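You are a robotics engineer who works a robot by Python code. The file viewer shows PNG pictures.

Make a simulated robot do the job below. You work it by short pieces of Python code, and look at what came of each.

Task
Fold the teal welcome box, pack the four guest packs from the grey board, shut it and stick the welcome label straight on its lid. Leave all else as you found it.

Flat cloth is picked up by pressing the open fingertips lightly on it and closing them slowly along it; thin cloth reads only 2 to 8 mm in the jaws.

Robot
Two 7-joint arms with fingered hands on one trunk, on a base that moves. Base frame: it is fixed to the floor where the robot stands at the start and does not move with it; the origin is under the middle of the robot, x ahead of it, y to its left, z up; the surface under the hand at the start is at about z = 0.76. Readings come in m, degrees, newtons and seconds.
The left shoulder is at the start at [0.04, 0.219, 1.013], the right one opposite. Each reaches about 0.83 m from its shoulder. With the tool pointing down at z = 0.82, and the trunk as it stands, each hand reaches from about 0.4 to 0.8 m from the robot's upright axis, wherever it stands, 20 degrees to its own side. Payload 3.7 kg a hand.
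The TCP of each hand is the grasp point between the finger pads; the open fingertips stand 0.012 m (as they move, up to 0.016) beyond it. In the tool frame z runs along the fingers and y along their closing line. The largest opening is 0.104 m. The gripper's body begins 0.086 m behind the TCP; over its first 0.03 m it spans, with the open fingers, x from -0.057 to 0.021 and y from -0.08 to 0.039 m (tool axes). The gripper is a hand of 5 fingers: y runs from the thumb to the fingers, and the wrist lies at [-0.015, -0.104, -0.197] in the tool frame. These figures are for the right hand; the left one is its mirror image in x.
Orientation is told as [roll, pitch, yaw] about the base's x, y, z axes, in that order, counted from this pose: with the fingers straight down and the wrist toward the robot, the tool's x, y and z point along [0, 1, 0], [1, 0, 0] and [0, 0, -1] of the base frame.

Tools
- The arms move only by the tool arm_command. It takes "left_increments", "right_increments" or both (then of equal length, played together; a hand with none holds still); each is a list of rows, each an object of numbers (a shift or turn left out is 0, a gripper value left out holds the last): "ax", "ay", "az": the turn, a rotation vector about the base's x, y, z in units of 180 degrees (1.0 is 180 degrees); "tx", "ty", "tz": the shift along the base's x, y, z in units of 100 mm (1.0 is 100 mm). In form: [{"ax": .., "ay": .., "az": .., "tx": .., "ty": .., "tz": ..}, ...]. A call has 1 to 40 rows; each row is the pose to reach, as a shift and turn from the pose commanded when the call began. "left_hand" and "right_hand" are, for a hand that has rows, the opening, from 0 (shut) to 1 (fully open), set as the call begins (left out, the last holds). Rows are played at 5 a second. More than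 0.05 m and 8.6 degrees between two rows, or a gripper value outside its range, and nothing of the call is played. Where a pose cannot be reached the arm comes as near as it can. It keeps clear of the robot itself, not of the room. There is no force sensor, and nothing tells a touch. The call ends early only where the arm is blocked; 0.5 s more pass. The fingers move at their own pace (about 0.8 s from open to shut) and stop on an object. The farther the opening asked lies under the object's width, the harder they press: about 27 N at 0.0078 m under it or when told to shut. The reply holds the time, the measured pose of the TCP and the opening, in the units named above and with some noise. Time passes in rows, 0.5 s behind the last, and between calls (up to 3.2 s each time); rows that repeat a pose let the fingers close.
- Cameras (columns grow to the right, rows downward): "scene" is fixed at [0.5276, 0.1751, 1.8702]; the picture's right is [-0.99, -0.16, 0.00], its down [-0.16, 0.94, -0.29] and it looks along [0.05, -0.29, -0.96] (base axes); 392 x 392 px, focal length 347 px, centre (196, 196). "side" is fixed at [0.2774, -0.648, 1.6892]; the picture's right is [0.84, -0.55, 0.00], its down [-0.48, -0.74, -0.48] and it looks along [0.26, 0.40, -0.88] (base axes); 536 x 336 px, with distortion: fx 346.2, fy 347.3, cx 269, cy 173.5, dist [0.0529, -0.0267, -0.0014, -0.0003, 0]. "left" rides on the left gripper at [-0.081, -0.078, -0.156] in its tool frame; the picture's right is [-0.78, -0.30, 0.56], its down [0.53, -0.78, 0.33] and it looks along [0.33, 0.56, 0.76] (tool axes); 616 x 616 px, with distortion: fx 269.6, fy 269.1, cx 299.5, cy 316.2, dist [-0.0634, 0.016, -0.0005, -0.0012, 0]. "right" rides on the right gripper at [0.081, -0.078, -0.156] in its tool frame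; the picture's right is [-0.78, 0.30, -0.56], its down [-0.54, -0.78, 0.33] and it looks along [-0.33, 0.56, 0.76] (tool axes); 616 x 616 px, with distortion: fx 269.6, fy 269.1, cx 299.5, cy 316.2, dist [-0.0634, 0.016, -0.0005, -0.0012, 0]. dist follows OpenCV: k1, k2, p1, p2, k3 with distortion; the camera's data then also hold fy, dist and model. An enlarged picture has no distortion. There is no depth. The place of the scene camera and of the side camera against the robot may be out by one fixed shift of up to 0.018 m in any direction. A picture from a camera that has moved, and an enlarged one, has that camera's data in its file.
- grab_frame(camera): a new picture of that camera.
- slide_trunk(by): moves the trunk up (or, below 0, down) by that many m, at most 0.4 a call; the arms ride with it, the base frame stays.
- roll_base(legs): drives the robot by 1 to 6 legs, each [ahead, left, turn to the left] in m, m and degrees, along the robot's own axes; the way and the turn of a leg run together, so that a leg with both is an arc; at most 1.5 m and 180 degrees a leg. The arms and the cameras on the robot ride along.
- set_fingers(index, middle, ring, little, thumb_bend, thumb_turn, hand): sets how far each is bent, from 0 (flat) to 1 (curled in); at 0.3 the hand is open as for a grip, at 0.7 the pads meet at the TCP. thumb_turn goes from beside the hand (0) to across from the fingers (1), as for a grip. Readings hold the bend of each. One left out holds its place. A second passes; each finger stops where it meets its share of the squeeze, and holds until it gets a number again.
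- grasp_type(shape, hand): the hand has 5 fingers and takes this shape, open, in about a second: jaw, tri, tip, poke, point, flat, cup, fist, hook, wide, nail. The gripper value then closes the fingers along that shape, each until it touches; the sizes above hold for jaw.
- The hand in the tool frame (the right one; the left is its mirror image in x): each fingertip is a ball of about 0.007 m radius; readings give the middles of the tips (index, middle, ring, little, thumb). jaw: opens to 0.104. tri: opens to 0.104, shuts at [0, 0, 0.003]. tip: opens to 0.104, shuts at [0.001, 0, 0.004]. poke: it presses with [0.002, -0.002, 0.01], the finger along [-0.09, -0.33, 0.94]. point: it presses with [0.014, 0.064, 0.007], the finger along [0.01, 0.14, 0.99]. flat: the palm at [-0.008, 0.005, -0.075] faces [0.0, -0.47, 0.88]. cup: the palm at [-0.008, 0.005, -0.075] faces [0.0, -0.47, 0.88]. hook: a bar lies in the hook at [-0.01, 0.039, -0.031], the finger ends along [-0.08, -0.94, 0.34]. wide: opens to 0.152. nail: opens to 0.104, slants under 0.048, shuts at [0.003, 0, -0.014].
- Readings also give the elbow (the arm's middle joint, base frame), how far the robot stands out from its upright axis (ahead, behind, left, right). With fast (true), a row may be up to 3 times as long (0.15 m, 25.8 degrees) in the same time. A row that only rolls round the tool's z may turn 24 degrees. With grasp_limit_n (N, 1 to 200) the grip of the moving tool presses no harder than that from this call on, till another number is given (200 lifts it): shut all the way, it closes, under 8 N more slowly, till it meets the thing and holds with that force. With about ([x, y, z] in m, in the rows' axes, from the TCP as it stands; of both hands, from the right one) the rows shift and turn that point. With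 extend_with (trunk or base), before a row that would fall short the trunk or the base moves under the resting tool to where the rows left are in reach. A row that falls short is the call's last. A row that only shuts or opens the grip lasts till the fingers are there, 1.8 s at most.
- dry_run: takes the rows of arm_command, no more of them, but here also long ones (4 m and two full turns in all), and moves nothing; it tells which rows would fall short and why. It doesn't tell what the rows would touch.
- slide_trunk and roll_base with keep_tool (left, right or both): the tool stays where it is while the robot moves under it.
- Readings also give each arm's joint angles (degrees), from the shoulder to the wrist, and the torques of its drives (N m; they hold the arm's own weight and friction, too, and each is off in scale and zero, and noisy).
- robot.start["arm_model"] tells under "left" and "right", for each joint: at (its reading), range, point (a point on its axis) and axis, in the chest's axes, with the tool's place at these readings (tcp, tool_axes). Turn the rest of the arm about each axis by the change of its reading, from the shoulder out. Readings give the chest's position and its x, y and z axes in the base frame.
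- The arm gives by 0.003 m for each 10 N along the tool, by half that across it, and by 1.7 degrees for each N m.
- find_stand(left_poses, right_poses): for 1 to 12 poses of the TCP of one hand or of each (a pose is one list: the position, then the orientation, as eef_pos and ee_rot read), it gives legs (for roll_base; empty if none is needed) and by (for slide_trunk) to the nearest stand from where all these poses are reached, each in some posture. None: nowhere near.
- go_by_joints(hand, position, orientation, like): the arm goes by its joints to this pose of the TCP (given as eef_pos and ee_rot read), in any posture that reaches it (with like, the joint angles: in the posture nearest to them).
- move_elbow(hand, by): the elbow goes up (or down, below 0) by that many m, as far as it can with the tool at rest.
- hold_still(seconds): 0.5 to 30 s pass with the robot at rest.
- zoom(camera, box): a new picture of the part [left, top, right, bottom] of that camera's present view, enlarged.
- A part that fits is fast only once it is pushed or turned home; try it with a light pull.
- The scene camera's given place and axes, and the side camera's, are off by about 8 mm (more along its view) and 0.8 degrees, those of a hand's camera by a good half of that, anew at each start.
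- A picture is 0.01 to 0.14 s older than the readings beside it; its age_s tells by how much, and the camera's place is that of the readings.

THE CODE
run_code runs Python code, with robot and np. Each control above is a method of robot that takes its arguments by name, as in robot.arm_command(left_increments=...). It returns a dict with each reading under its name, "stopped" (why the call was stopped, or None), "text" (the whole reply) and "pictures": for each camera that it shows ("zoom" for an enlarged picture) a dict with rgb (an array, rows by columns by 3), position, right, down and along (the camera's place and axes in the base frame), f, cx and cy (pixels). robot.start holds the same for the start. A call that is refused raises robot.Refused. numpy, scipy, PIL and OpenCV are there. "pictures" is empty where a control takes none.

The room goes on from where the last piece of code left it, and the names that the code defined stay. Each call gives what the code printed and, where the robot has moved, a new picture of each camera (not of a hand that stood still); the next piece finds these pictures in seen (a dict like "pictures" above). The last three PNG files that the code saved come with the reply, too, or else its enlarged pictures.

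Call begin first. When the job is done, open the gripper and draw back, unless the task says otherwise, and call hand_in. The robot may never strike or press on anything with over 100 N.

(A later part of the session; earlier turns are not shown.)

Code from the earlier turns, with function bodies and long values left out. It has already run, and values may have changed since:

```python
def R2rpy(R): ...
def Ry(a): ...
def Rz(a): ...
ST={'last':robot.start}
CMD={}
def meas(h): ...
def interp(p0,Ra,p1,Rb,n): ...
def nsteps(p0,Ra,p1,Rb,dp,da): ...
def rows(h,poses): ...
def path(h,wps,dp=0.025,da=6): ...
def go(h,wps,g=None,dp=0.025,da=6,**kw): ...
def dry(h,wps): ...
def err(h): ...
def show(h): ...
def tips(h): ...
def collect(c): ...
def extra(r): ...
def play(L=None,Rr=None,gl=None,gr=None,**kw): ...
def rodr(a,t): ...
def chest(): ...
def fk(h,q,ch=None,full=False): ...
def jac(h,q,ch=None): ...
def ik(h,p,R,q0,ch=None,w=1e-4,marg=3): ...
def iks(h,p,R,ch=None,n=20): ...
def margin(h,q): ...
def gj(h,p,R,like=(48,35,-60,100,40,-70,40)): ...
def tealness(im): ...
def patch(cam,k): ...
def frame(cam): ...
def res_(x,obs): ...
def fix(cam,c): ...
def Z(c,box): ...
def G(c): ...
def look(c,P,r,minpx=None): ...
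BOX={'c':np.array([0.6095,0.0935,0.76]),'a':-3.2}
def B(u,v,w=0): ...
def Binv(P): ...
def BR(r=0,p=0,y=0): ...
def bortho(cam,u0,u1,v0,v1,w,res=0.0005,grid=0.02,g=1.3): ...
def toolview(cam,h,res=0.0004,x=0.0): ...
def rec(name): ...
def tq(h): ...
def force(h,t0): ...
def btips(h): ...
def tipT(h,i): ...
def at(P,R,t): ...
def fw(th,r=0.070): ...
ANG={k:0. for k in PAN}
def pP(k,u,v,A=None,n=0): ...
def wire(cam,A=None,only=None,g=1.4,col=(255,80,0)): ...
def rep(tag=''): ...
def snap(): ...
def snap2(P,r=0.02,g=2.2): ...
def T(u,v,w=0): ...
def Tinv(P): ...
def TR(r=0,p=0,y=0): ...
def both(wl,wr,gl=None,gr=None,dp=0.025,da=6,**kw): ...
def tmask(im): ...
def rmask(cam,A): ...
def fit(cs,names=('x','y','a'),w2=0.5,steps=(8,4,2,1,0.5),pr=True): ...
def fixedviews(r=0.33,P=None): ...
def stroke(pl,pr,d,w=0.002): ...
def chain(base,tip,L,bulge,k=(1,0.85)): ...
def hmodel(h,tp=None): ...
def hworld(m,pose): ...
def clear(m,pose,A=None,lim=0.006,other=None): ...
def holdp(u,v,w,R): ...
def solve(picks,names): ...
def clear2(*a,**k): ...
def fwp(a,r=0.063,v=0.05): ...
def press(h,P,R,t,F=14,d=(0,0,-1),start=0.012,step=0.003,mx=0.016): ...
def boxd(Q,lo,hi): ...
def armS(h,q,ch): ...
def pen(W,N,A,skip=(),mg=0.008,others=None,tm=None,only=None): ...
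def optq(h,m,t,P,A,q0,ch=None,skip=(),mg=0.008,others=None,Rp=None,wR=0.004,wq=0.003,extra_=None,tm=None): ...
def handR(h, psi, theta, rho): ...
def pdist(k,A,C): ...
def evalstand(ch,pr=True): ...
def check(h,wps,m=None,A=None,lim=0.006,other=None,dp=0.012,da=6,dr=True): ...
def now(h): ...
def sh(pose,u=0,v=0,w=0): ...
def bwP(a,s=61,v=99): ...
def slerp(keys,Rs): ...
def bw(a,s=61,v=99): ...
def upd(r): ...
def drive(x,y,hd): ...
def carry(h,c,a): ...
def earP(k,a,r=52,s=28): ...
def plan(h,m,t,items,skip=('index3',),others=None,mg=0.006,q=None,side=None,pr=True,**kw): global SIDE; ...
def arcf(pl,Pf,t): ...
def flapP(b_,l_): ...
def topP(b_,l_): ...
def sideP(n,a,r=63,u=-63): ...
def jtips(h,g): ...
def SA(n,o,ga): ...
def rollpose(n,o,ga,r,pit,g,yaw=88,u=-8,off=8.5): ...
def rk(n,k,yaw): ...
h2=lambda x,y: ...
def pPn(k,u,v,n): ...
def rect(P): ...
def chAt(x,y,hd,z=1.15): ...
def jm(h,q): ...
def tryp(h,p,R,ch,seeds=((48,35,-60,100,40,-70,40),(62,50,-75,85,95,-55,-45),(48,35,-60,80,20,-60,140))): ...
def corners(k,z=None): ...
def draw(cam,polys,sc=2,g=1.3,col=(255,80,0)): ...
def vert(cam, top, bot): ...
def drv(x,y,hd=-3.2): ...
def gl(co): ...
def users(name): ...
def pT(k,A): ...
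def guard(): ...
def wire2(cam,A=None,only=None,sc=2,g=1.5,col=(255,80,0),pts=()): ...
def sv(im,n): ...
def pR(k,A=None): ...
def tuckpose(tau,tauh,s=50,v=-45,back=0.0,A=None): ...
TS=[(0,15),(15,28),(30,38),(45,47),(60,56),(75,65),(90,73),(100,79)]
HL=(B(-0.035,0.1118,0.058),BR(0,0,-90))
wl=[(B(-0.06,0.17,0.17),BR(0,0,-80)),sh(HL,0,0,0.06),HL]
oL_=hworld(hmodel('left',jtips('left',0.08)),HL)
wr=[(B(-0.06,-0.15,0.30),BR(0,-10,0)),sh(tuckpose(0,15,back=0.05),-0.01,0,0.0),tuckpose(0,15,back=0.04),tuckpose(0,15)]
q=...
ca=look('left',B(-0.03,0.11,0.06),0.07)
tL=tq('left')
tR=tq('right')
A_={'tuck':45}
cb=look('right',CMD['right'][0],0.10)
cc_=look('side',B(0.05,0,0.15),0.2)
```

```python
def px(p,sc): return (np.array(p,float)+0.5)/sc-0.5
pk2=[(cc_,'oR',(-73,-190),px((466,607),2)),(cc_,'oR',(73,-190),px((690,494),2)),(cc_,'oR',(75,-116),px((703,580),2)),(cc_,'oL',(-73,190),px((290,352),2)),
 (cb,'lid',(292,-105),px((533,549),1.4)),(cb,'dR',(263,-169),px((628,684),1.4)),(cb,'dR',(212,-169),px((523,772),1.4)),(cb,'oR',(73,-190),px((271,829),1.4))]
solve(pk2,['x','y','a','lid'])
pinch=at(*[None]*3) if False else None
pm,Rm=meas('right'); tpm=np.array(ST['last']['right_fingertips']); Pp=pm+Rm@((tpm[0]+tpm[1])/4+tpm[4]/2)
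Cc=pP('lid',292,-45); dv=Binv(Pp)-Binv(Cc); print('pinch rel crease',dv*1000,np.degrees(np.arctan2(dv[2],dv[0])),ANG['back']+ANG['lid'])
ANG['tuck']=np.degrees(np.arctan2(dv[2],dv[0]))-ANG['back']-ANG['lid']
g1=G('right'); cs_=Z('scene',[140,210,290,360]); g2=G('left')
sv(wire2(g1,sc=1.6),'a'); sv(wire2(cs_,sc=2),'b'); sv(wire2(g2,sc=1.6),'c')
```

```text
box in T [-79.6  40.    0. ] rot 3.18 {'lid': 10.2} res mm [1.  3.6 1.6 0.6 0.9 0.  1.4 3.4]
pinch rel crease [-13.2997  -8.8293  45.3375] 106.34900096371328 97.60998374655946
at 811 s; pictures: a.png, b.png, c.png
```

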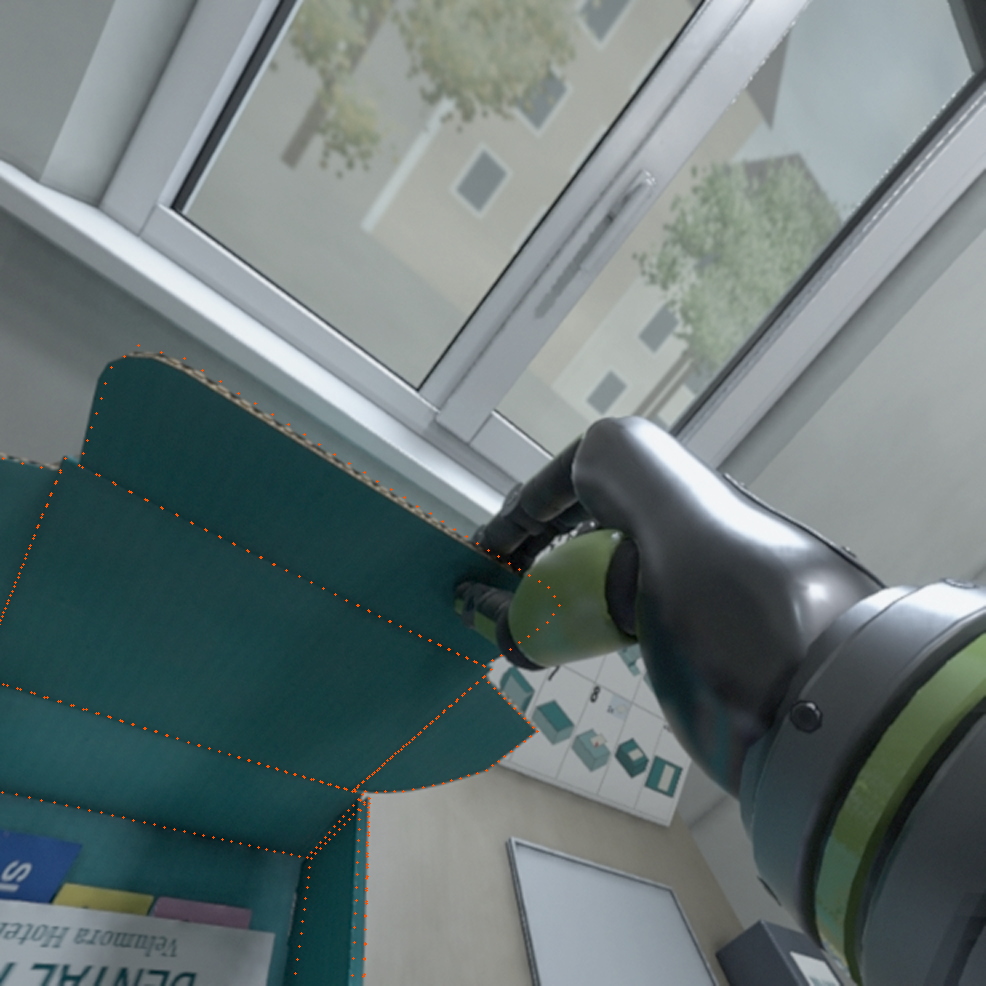

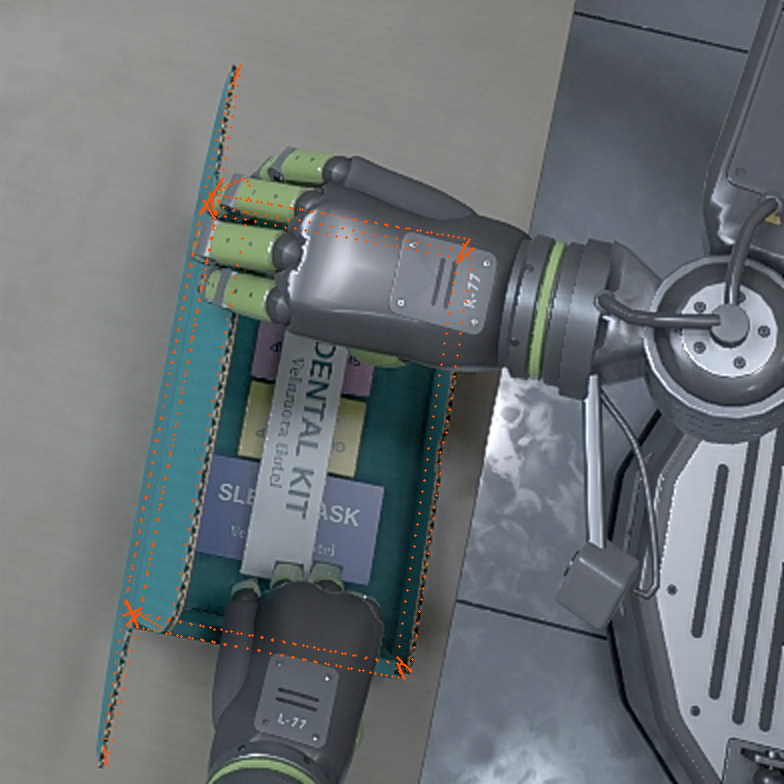

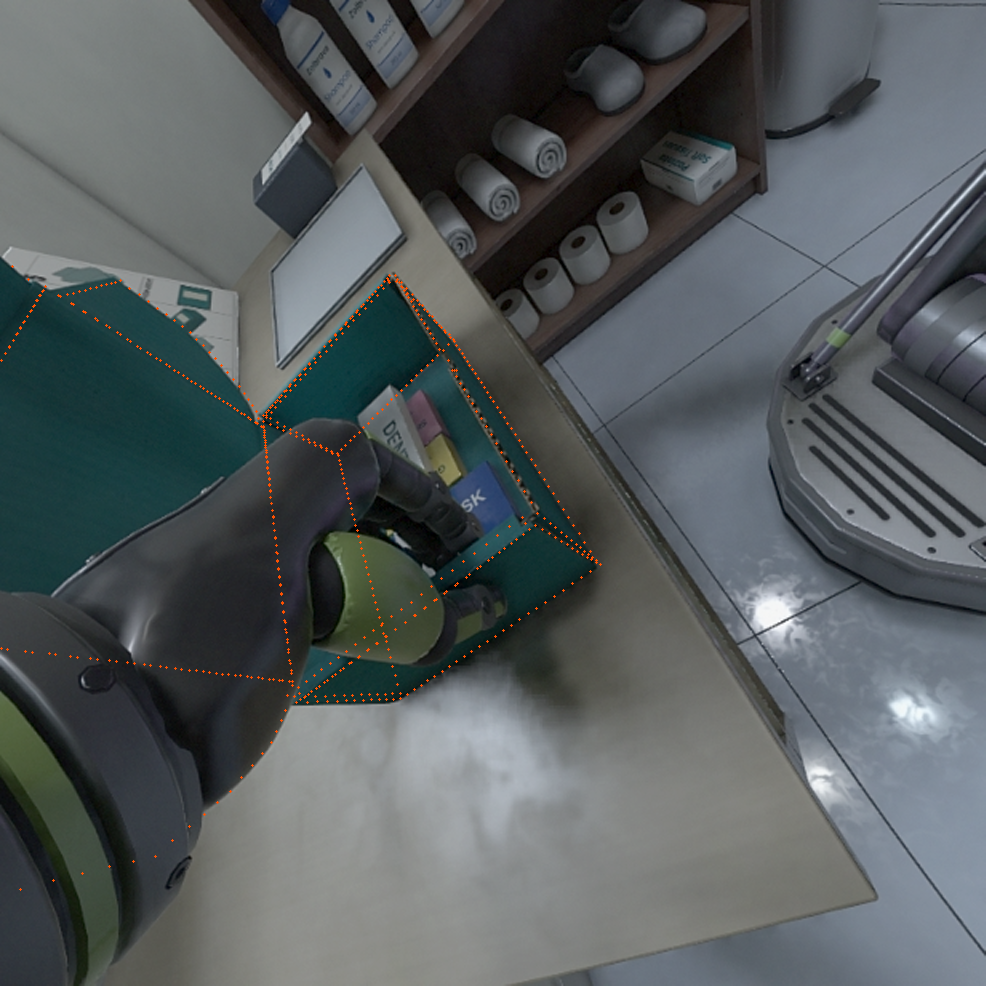

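```python
def tuckstate(v=-54):
    pm,Rm=meas('right'); tpm=np.array(ST['last']['right_fingertips']); Pp=pm+Rm@((tpm[0]+tpm[1])/4+tpm[4]/2)
    dv=Binv(Pp)-Binv(pP('lid',147.5,v)); r_=np.hypot(dv[0],dv[2])*1000
    ct=np.clip((r_**2-144.5**2-47.5**2)/(2*144.5*47.5),-1,1); ta=np.degrees(np.arccos(ct))
    lam=np.degrees(np.arctan2(dv[2],dv[0]))-np.degrees(np.arctan2(47.5*np.sin(np.radians(ta)),144.5+47.5*ct))
    return round(r_,1),round(ta,1),round(lam,1)
AL={'lid':2.0}
for ta,th in ((45,42),(55,48),(65,56)):
    go('right',[tuckpose(ta,th,s=47.5,v=-54,A=AL)],dp=0.004,da=3)
    F_=force('right',tR); print(ta,tuckstate(),np.round(F_,1),np.round(force('left',tL),1),np.round(err('right')[0],1))
    if np.linalg.norm(F_)>22: break
_,ANG['tuck'],lam=tuckstate(); ANG['lid']=lam-ANG['back']
g1=G('right'); cc_=look('side',B(0.05,0,0.15),0.2)
sv(wire2(g1,sc=1.6),'a'); sv(wire2(cc_,sc=2),'b')
```

```text
45 (np.float64(191.6), np.float64(8.5), np.float64(98.8)) [-0.4  0.3 15.3] [ 5.1 -1.1 -0.6] [-3.   1.4  9.7]
55 (np.float64(189.6), np.float64(20.8), np.float64(97.5)) [-1.4 -1.7 19.8] [4.3 1.  1.7] [-3.7  1.3 12.2]
65 (np.float64(177.4), np.float64(52.6), np.float64(92.3)) [ 7.4  2.  11.9] [ 4.5 -0.2  0.6] [-2.1 -0.1  7.1]
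at 814 s; pictures: scene, right, side, a.png, b.png
```

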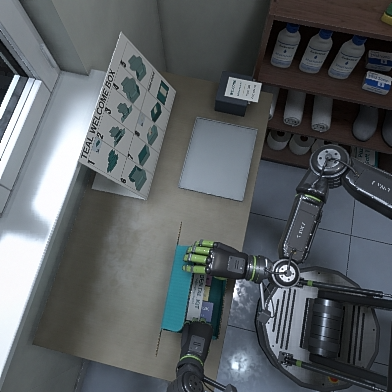

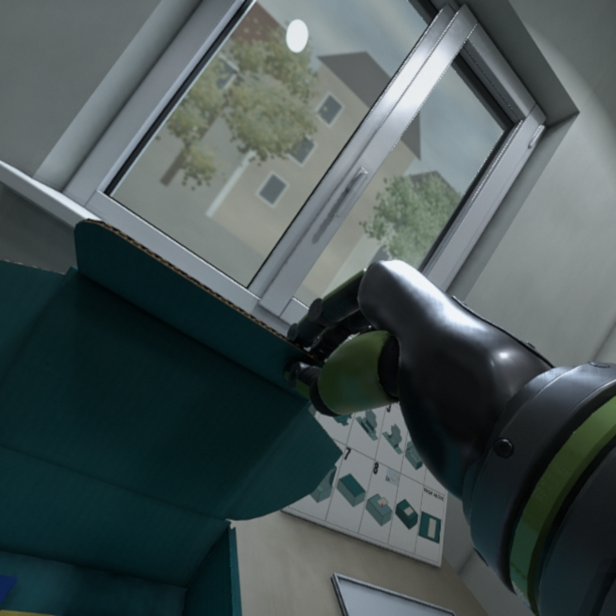

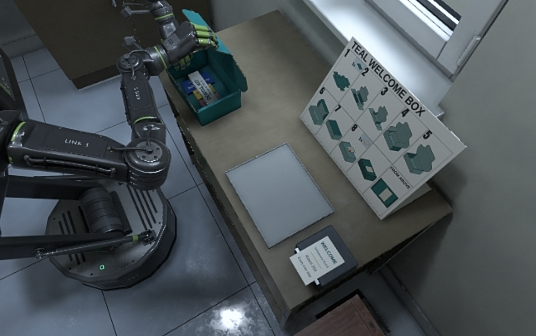

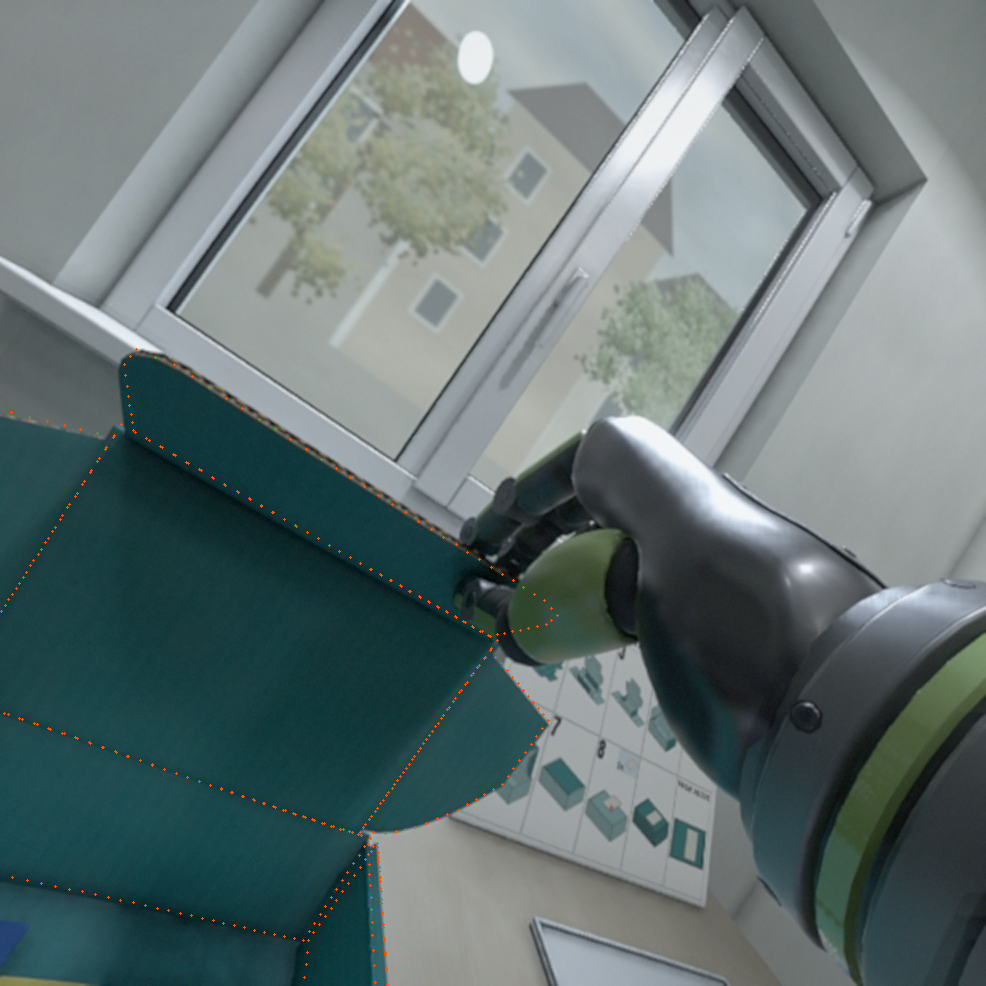

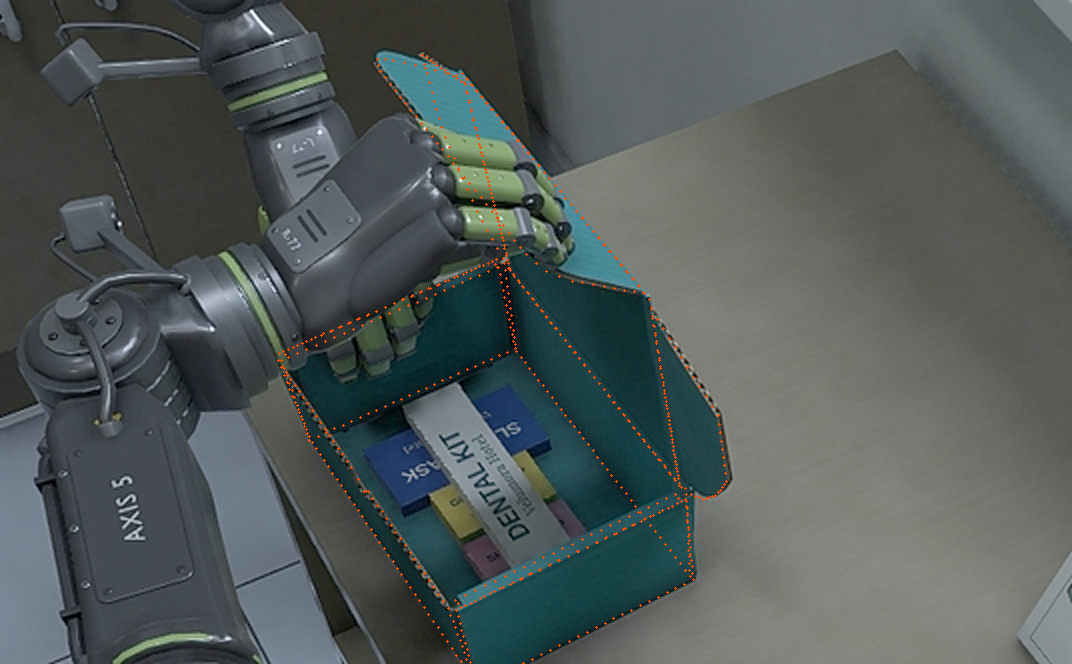

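```python
for ta,th in ((78,64),(90,72),(102,80)):
    go('right',[tuckpose(ta,th,s=47.5,v=-54,A=AL)],dp=0.005,da=3)
    F_=force('right',tR); print(ta,tuckstate(),np.round(F_,1),np.round(force('left',tL),1),np.round(err('right')[0],1))
    if np.linalg.norm(F_)>25: break
_,ANG['tuck'],lam=tuckstate(); ANG['lid']=lam-ANG['back']
g1=G('right'); cc_=look('side',B(0.05,0,0.15),0.2)
sv(wire2(g1,sc=1.6),'a'); sv(wire2(cc_,sc=2),'b')
```

```text
78 (np.float64(167.5), np.float64(69.0), np.float64(91.4)) [ 7.9  0.8 10.7] [ 4.3 -0.   1.3] [-2.7  0.8  6.3]
90 (np.float64(156.3), np.float64(84.7), np.float64(90.2)) [13.3  2.9  8.8] [ 4.9 -0.8  1.4] [-1.4  0.2  4.6]
102 (np.float64(146.4), np.float64(97.1), np.float64(89.8)) [ 8.7  1.1 10.4] [ 4.1 -1.4  0.4] [-0.9  2.   4.1]
at 817 s; pictures: scene, right, side, a.png, b.png
```

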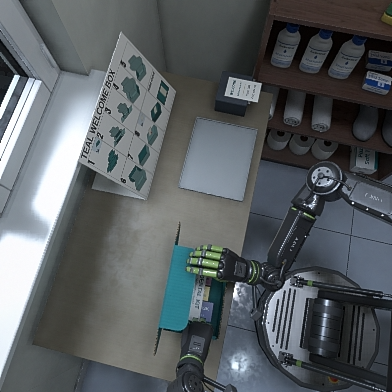

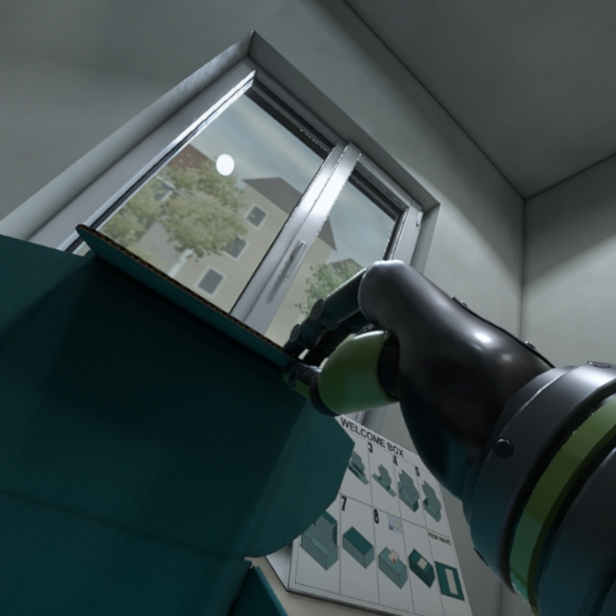

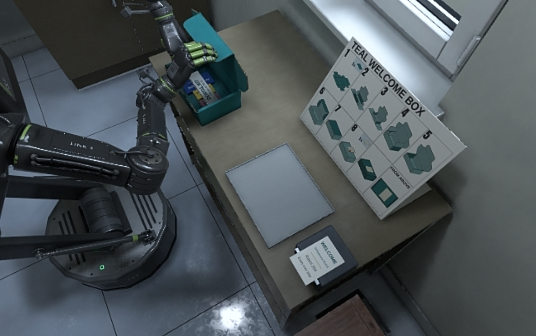

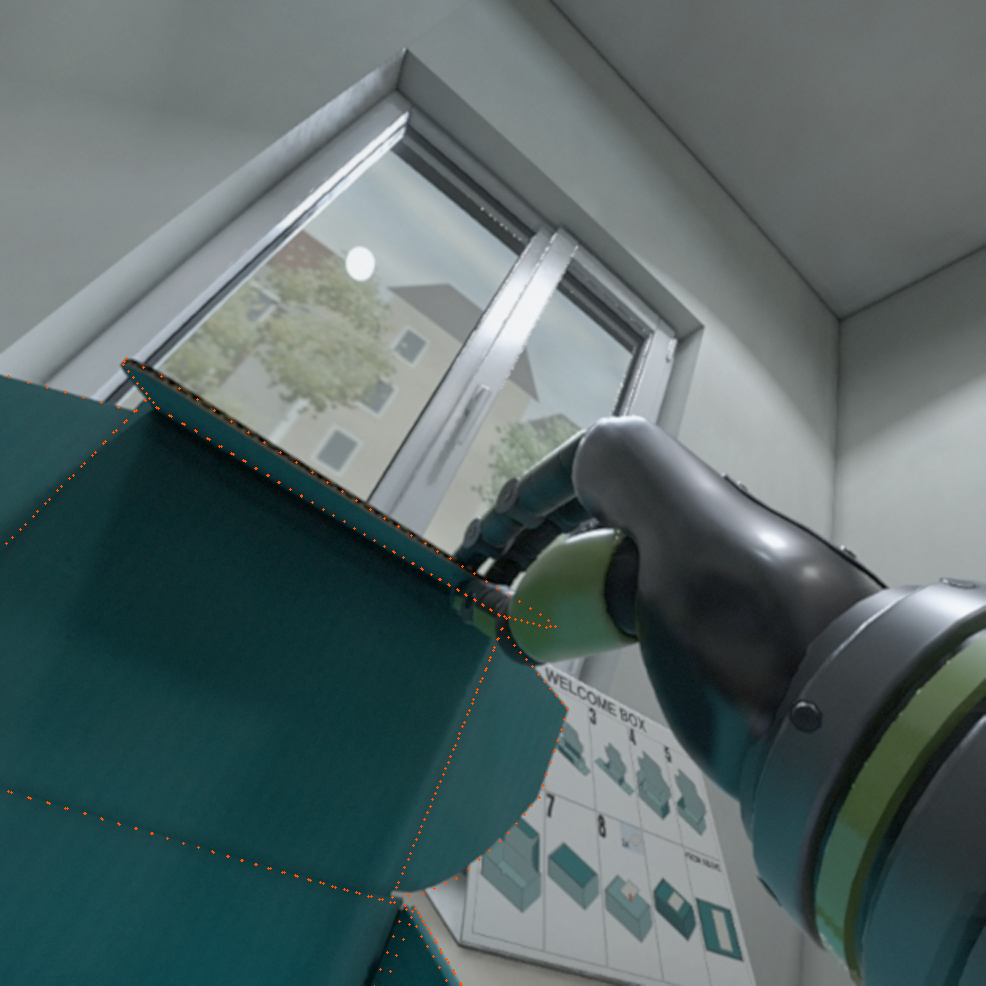

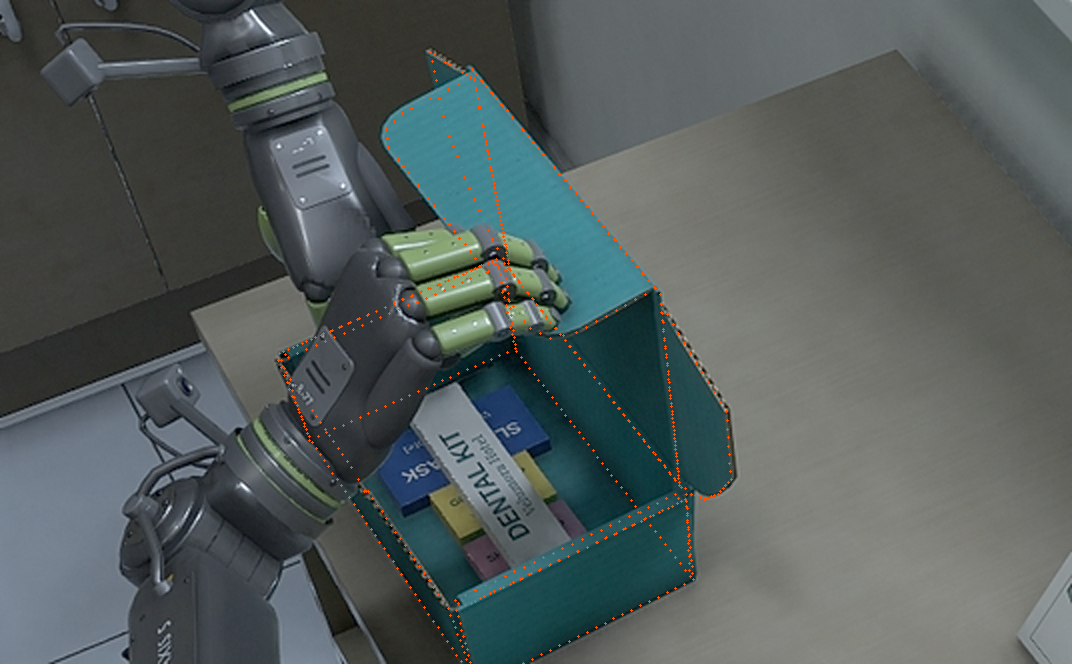

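```python
AL={'lid':-1.0}
go('right',[tuckpose(85,74,s=47.5,v=-54,A=AL),tuckpose(64,62,s=47.5,v=-54,A=AL)],dp=0.006,da=4)
print(tuckstate(),np.round(err('right')[0],1))
go('right',[(None,None)]*2,g=0.35)
go('right',[tuckpose(64,62,s=47.5,v=-54,A=AL,back=0.06)],dp=0.015)
go('left',[(None,None)]*2,g=0.32)
go('left',[sh(CMD['left'],0,0,0.05),(B(-0.09,0.22,0.19),BR(0,-15,-70))],dp=0.02)
go('right',[(B(-0.10,-0.2,0.24),BR(0,-25,45))])
ca=look('left',B(0.04,0,0.14),0.19); cb=look('right',B(0.04,0,0.14),0.19); cs_=Z('scene',[140,210,290,360])
ANG['tuck']=62; ANG['lid']=-1
sv(wire2(ca),'a'); sv(wire2(cb),'b'); sv(wire2(cs_,sc=3),'c')
```

```text
(np.float64(170.3), np.float64(64.7), np.float64(86.5)) [-0.6  1.2 -0.4]
at 830 s; pictures: scene, right, left, side, a.png, b.png, c.png
```

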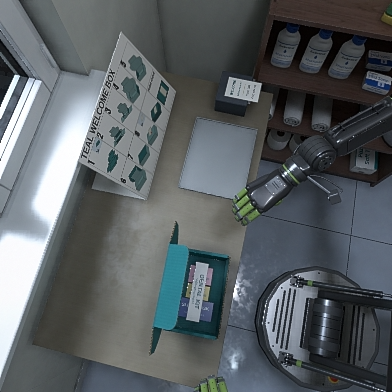

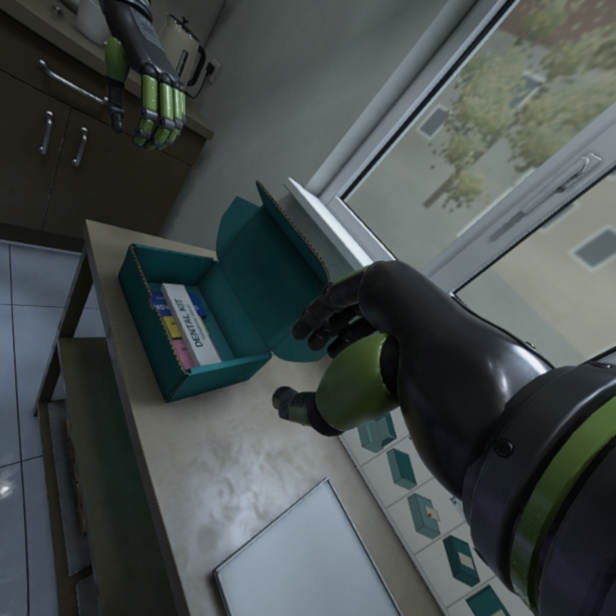

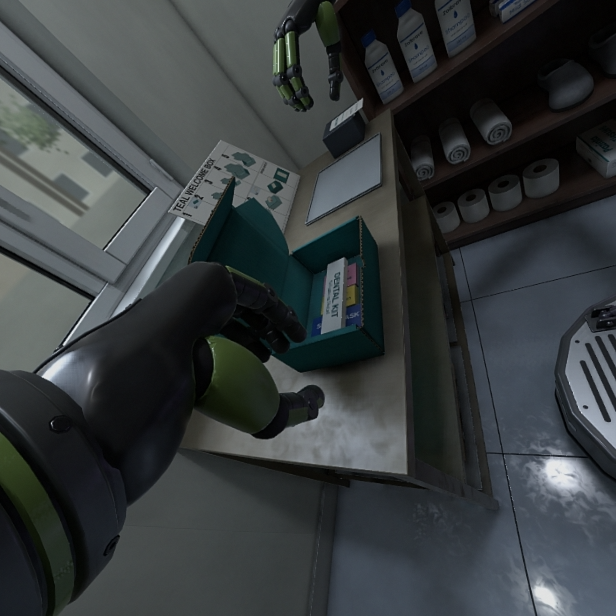

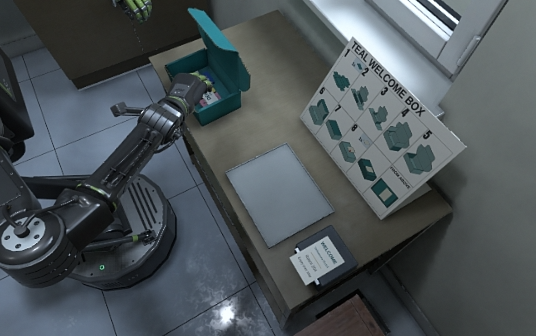

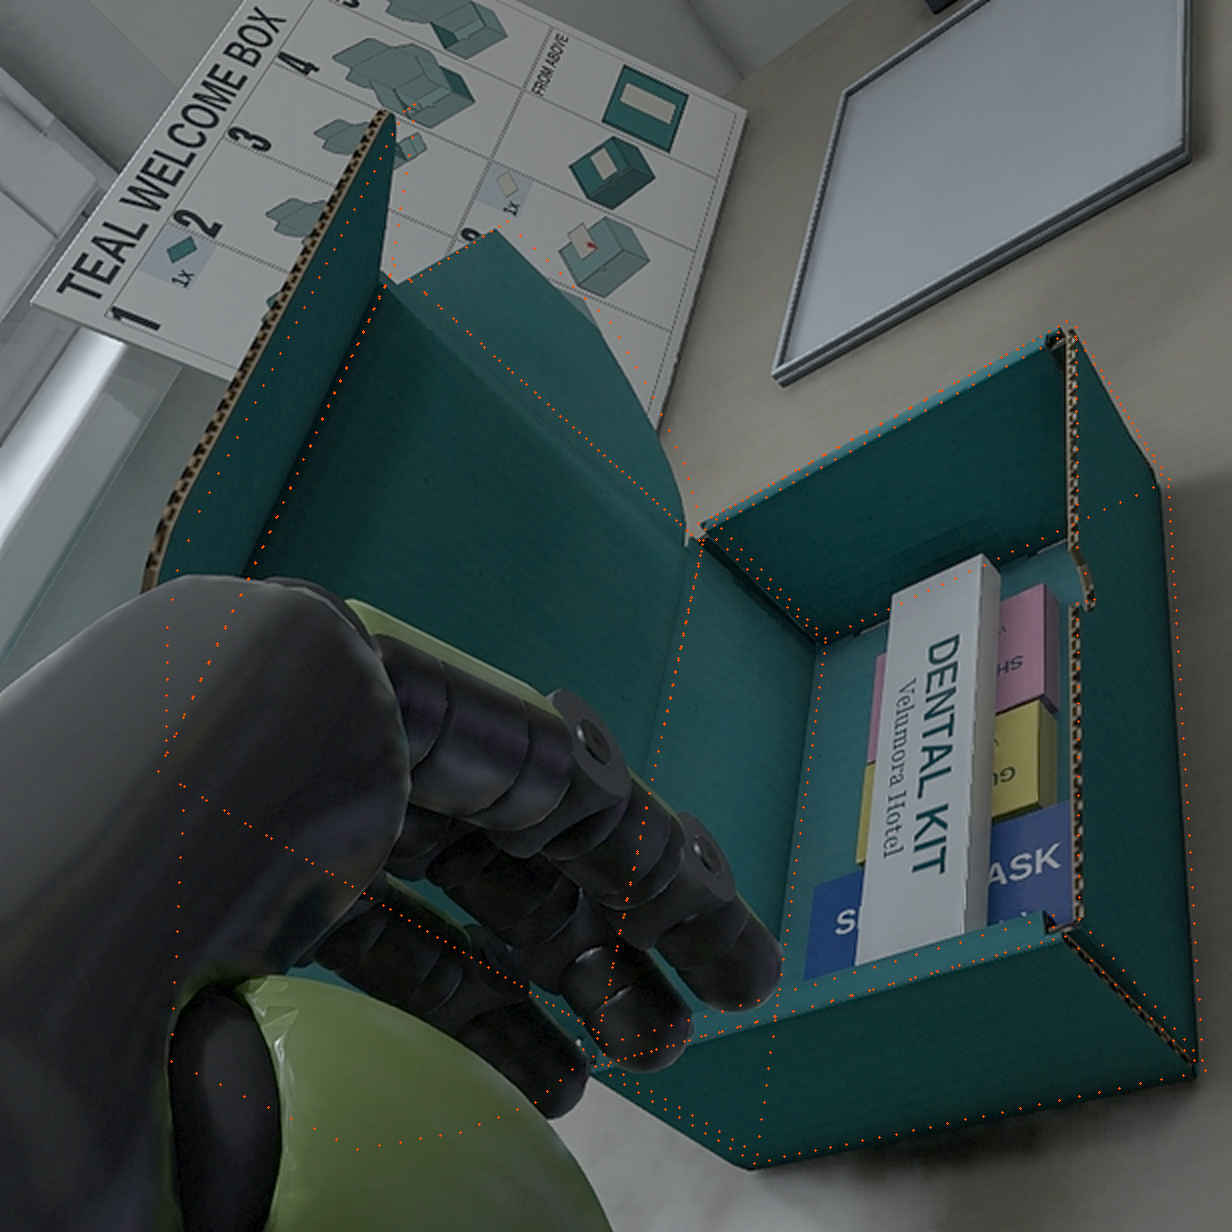

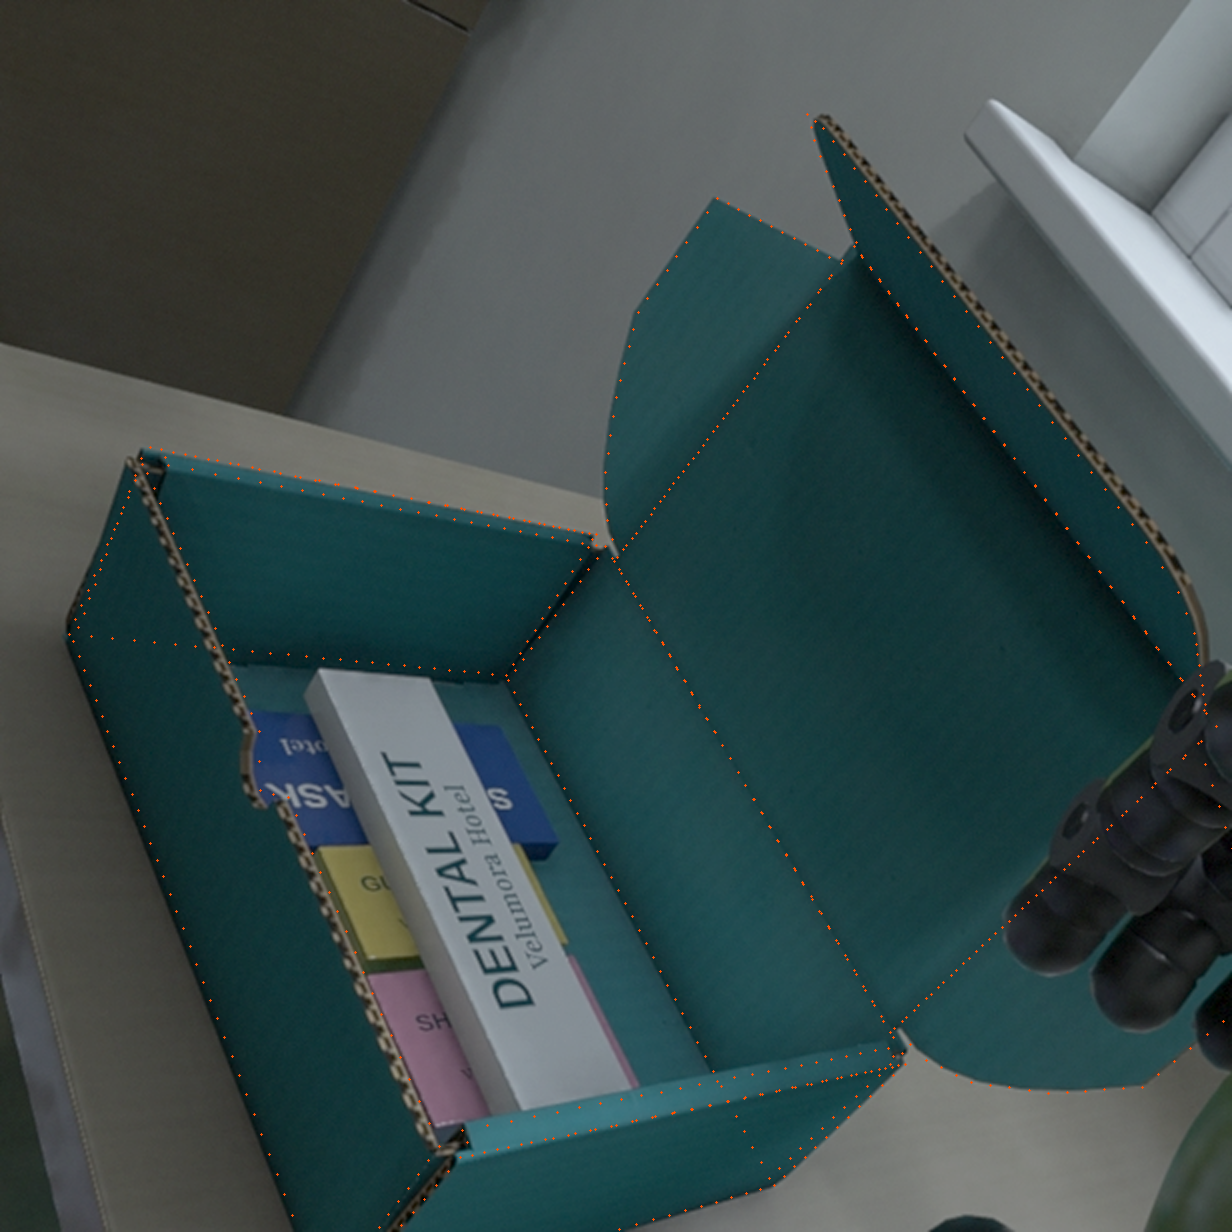

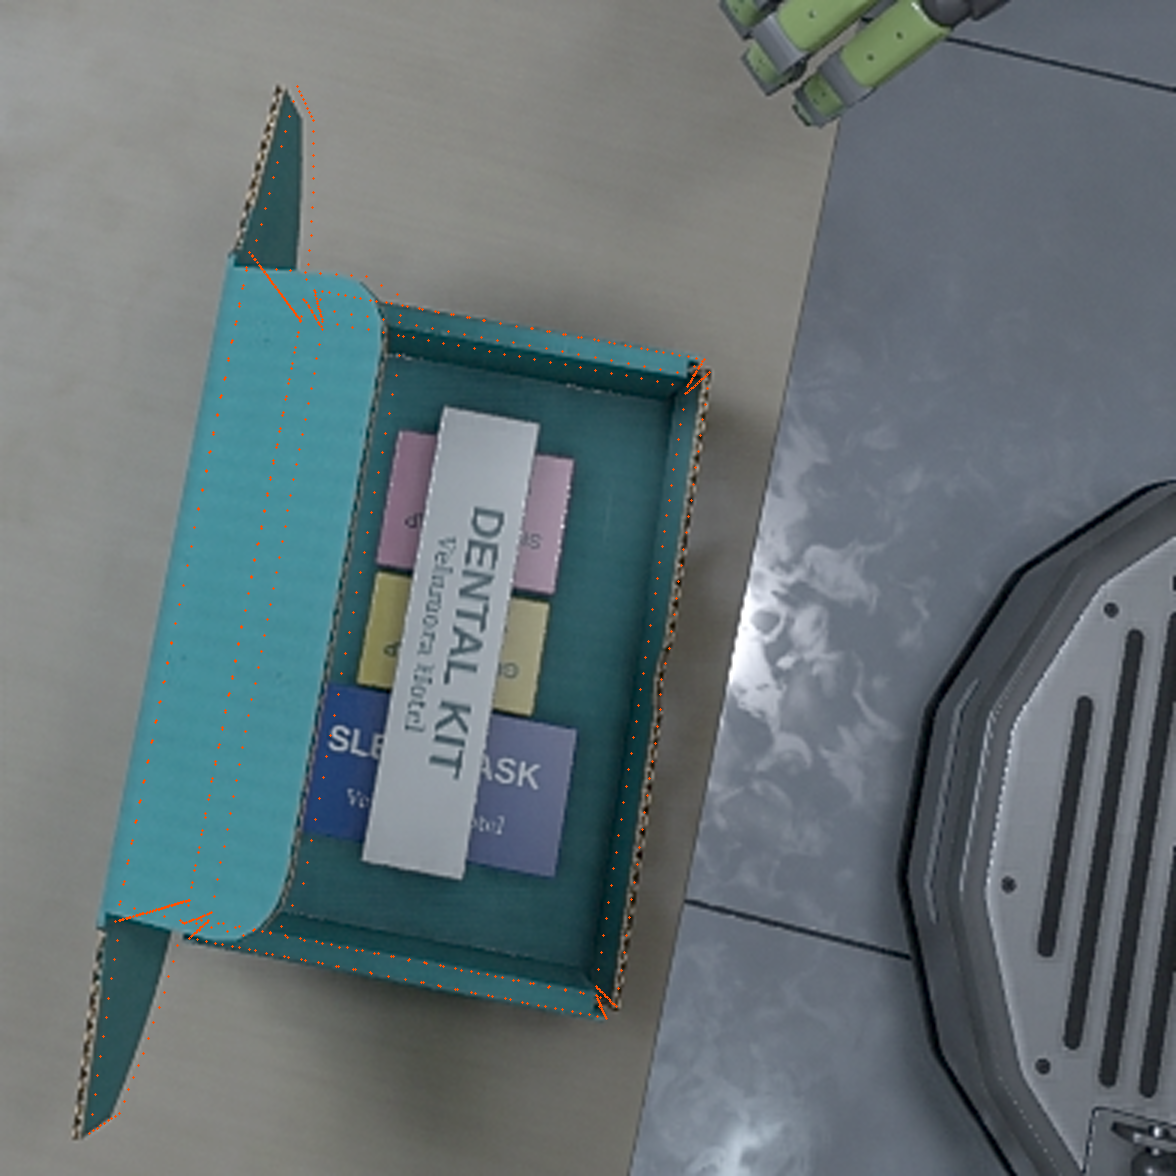

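```python
pr=[(cb,'dL',(263,169),px((715,197),2)),(cb,'dL',(212,169),px((634,314),2)),(cb,'dL',(285,105),px((841,262),2)),(cb,'front',(-147.5,113),px((131,458),2)),(cb,'oL',(-75,116),px((68,632),2)),
(cb,'front',(-147.5,-113),px((440,1152),2)),(cb,'dR',(212,-169),px((1143,1087),2)),(cb,'back',(147.5,-113),px((901,1030),2)),(cb,'back',(147.5,113),px((610,546),2)),(cb,'oR',(75,-116),px((776,1185),2))]
pl_=[(ca,'dR',(263,-169),px((495,229),2)),(ca,'dR',(212,-169),px((583,300),2)),(ca,'dR',(285,-105),px((396,285),2)),(ca,'front',(-147.5,-113),px((1069,329),2)),(ca,'front',(-147.5,113),px((1078,926),2)),(ca,'oL',(-75,116),px((1196,1075),2)),(ca,'oL',(75,116),px((752,1168),2)),(ca,'back',(147.5,-113),px((690,535),2))]
ps=[(cs_,'dR',(263,-169),px((281,87),3)),(cs_,'dL',(263,169),px((77,1136),3)),(cs_,'dR',(212,-169),px((302,120),3)),(cs_,'dL',(212,169),px((110,1117),3)),(cs_,'lid',(292,-105),px((233,254),3)),(cs_,'lid',(292,105),px((100,922),3)),(cs_,'front',(-147.5,-113),px((706,369),3)),(cs_,'front',(-147.5,113),px((617,1008),3)),(cs_,'oL',(73,190),px((184,937),3))]
for P_ in (pr,pl_,ps,pr+pl_+ps): solve(P_,['x','y','a','back','lid','front'])
print(ANG)
```

```text
box in T [-79.3  39.8   0. ] rot 3.48 {'back': 86.9, 'lid': -0.2, 'front': 85.8} res mm [0.2 1.4 0.5 0.6 1.  1.2 0.6 7.  1.5 0.3]
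box in T [-76.7  40.6   0. ] rot 3.43 {'back': 84.8, 'lid': 2.2, 'front': 86.1} res mm [ 0.9 13.3  2.4  0.8  1.5  0.8  1.3  1.6]
box in T [-75.2  40.9   0. ] rot 3.5 {'back': 89.3, 'lid': -4.1, 'front': 84.1} res mm [0.1 0.4 0.3 0.6 0.5 0.3 1.1 0.6 1. ]
box in T [-77.5  40.9   0. ] rot 3.53 {'back': 86.9, 'lid': -1.1, 'front': 85.8} res mm [ 2.3  2.8  1.7  2.2  1.8  1.8  2.2  6.   0.8  1.8  1.1 13.3  2.6  1.5  1.5  1.1  0.6  3.1  0.5  0.6  0.6  0.3  0.4  1.2  1.3  0.3  2.7]
{'base': 0.0, 'front': np.float64(85.80159528418476), 'back': np.float64(86.88963963896124), 'lid': np.float64(-1.0789585414249143), 'tuck': 62, 'eFL': 90, 'eBL': 90, 'oL': 89, 'sL': 90.5, 'iL': 90.5, 'dL': 0.0, 'eFR': 90, 'eBR': 90, 'oR': 89, 'sR': 90.5, 'iR': 90.5, 'dR': 0.0}
at 830 s; pictures: none, as the robot has not moved
```

```python
solve([p_ for i,p_ in enumerate(pr) if i!=7]+[p_ for i,p_ in enumerate(pl_) if i!=1]+ps,['x','y','a','back','lid','front'])
LID0=ANG['lid']
OFF={'left':np.zeros(3),'right':np.zeros(3)}
def dustpose(h,phi,phih,dl=0,dlh=None,s=42,l=100,gam=40,back=0.0):
    k_='dL' if h=='left' else 'dR'; sg=1 if h=='left' else -1
    dlh=dl if dlh is None else dlh
    Rk=pR(k_,{k_:phih,'lid':LID0+dlh}); el=Rk[:,0]; es=Rk[:,1]*sg; n_=Rk[:,2]
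    g_=np.radians(gam); z_=-np.cos(g_)*es-np.sin(g_)*el; y_=-n_
    R=np.column_stack([np.cross(y_,z_),y_,z_])
    P=pP(k_,147.5+l,sg*(105+s),{k_:phi,'lid':LID0+dl})+OFF[h]
    return (P-z_*(0.003+back),R)
def gapof(a_,b_): return float((np.linalg.norm(a_[:,None,:3]-b_[None,:,:3],axis=2)-a_[:,3:4]-b_[None,:,3]).min())
DS=[(0,0,0,0),(5,15,0,0),(20,32,0,0),(40,45,0,0),(60,53,0,0),(80,59,0,0),(98,63,0,0),(97,63,15,11),(97,63,30,22),(97,63,42,30)]
def evalds(ch,seq=DS,pr_=True):
    qs={h:np.array(ST['last'][h+'_joint angles']) for h in('left','right')}
    for d_ in seq:
        Wd={}; line=str(d_)
        for h in('left','right'):
            p_,R_=dustpose(h,*d_); qs[h],e_=ik(h,p_,R_,qs[h],ch)
            W_,N_=hworld(hmodel(h,jtips(h,0.02)),(p_,R_)); Wd[h]=W_
            A_={**ANG,'dL':d_[0],'dR':d_[0],'lid':LID0+d_[2]}
            cl={k_:round(float((pdist(k_,A_,W_[:,:3])-W_[:,3]).min())*1000) for k_ in('front','lid','tuck','s'+h[0].upper())}
            line+=' | %s %s e%.3f m%.0f %s'%(h[0],np.round(qs[h]).astype(int),e_,jm(h,qs[h]),list(cl.values()))
        print(line,'gap %.0f'%(gapof(Wd['left'],Wd['right'])*1000))
print(R2rpy(dustpose('left',0,0)[1]),R2rpy(dustpose('right',0,0)[1]),BOX)
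evalds(chAt(-0.03,0.14,0.3,1.157))
```

```text
box in T [-77.5  40.9   0. ] rot 3.53 {'back': 86.6, 'lid': -0.6, 'front': 85.8} res mm [2.3 2.9 1.7 2.2 1.7 1.8 2.3 0.5 1.8 1.1 2.5 1.4 1.6 1.2 0.6 2.9 0.5 0.7 0.7 0.4 0.5 1.3 1.3 0.3 2.7]
[-50.       4.0108   0.3338] [50.      4.0108  0.3338] {'c': array([0.5334, 0.139 , 0.76  ]), 'a': np.float64(0.33382333553842125)}
(0, 0, 0, 0) | l [ 69  41 -71  69 104 -38  29] e0.000 m60 [177, 30, 52, 87] | r [  91   41 -112   68  150  -24    6] e0.000 m14 [177, 30, 52, 87] gap 271
(5, 15, 0, 0) | l [ 65  44 -69  84  66 -36  73] e0.000 m60 [171, 32, 53, 87] | r [  96   44 -119   83   79  -11   87] e0.000 m28 [171, 32, 53, 87] gap 275
(20, 32, 0, 0) | l [ 55  41 -57  97  33 -54 104] e0.000 m47 [162, 32, 52, 86] | r [  86   47 -101   97   34  -38  131] e0.000 m41 [162, 32, 52, 86] gap 260
(40, 45, 0, 0) | l [ 51  36 -54 103  17 -71 118] e0.000 m41 [147, 32, 48, 83] | r [ 83  44 -97 103  26 -59 145] e0.000 m27 [147, 32, 48, 83] gap 205
(60, 53, 0, 0) | l [ 51  31 -56 105  10 -82 125] e0.000 m33 [132, 30, 44, 79] | r [ 82  39 -97 105  24 -72 152] e0.000 m20 [132, 30, 44, 79] gap 150
(80, 59, 0, 0) | l [ 51  26 -57 104   5 -90 129] e0.000 m25 [122, 28, 40, 76] | r [ 81  34 -96 105  24 -81 157] e0.000 m15 [122, 28, 40, 76] gap 98
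(98, 63, 0, 0) | l [ 52  21 -59 101   2 -95 132] e0.000 m20 [118, 27, 37, 73] | r [ 81  30 -96 102  25 -87 160] e0.000 m12 [118, 27, 37, 73] gap 56
(97, 63, 15, 11) | l [ 46  25 -64 108 -13 -92 141] e0.000 m23 [90, 27, 32, 55] | r [ 75  31 -99 109   7 -92 169] e0.000 m3 [90, 27, 32, 55] gap 58
(97, 63, 30, 22) | l [ 40  27 -70 109 -30 -88 151] e0.000 m21 [60, 26, 28, 32] | r [ 59  32 -93 110 -17 -95 169] e0.000 m3 [60, 26, 28, 32] gap 58
(97, 63, 42, 30) | l [ 36  27 -75 105 -43 -86 161] e0.000 m11 [39, 26, 23, 12] | r [ 46  31 -87 106 -36 -92 169] e0.000 m3 [39, 26, 23, 12] gap 58
at 830 s; pictures: none, as the robot has not moved
```

```python
def evs(ch,seed,seq=DS):
    q=np.array(seed,float); out=[]
    for d_ in seq:
        q,e_=ik('left',*dustpose('left',*d_),q,ch); out.append((round(jm('left',q)),round(e_,4)))
        if d_==seq[0]: q0=q.copy()
    return out,np.round(q0),np.round(q),np.round(fk('left',q,ch,True)[2][3],2)
for bx in (-0.03,-0.08):
    for cz in (1.157,1.08,1.22):
        for seed in ((69,41,-71,69,104,-38,29),(50,35,-45,65,80,-50,20)):
            o_=evs(chAt(bx,0.138,0.3,cz),seed); print(bx,cz,min(m_ for m_,e_ in o_[0]),max(e_ for m_,e_ in o_[0]),o_[1],o_[2],o_[3])
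```

```text
-0.03 1.157 11 0.0 [ 69.  41. -71.  69. 104. -38.  29.] [ 36.  28. -75. 106. -42. -86. 161.] [0.19 0.49 0.93]
-0.03 1.157 21 0.0 [ 55.  34. -42.  69.  83. -52.  30.] [ 21.  22. -56. 106. -51. -75. 150.] [0.13 0.46 0.88]
-0.03 1.08 9 0.0 [ 77.  43. -71.  72. 102. -45.  37.] [ 57.  31. -88. 116. -26. -99. 163.] [0.25 0.51 0.93]
-0.03 1.08 11 0.0 [ 62.  35. -41.  72.  82. -60.  38.] [ 38.  28. -67. 116. -37. -90. 148.] [0.2  0.49 0.86]
-0.03 1.22 7 0.0 [ 62.  38. -69.  63. 107. -35.  20.] [ 25.  23. -67.  95. -53. -76. 165.] [0.14 0.47 0.95]
-0.03 1.22 17 0.0 [ 50.  31. -41.  63.  85. -48.  22.] [ 10.  14. -45.  95. -65. -61. 155.] [0.08 0.42 0.92]
-0.08 1.157 11 0.0 [ 71.  30. -67.  47. 109. -45.  16.] [ 39.  25. -71.  96. -40. -79. 161.] [0.15 0.47 0.93]
-0.08 1.157 21 0.0 [ 63.  25. -43.  47.  88. -54.  18.] [ 26.  18. -53.  96. -49. -69. 151.] [0.11 0.44 0.89]
-0.08 1.08 10 0.0 [ 79.  32. -68.  51. 106. -49.  25.] [ 57.  29. -83. 106. -25. -91. 162.] [0.2  0.5  0.92]
-0.08 1.08 20 0.0 [ 69.  26. -42.  51.  84. -60.  26.] [ 42.  25. -65. 106. -34. -83. 149.] [0.16 0.48 0.87]
-0.08 1.22 7 0.0 [ 66.  25. -63.  38. 112. -43.   5.] [ 28.  19. -62.  85. -53. -69. 165.] [0.11 0.44 0.95]
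-0.08 1.22 15 0.0 [ 61.  22. -45.  38.  94. -49.   7.] [ 18.  12. -45.  85. -62. -58. 157.] [0.07 0.41 0.93]
at 830 s; pictures: none, as the robot has not moved
```

```python
drv(-0.045,0.138,0.3)
wl=[(B(-0.02,0.26,0.24),dustpose('left',0,0)[1]),dustpose('left',0,0,back=0.085)]
wr=[(B(-0.02,-0.26,0.24),dustpose('right',0,0)[1]),dustpose('right',0,0,back=0.085)]
check('left',wl,hmodel('left',jtips('left',0.3)),lim=0.03); check('right',wr,hmodel('right',jtips('right',0.3)),lim=0.04)
```

```text
[] [-0.0453, 0.1406, -0.0] [-0.0437, 0.1392, 1.1593]
left clear {} margin 37 ikerr 0.0 q [ 74.  42. -66.  58. 111. -50.  19.]
   every row is in reach
right clear {} margin 5 ikerr 0.0 q [  96.   42. -115.   56.  159.  -38.   -2.]
   every row is in reach
at 833 s; pictures: scene, right, left, side
```

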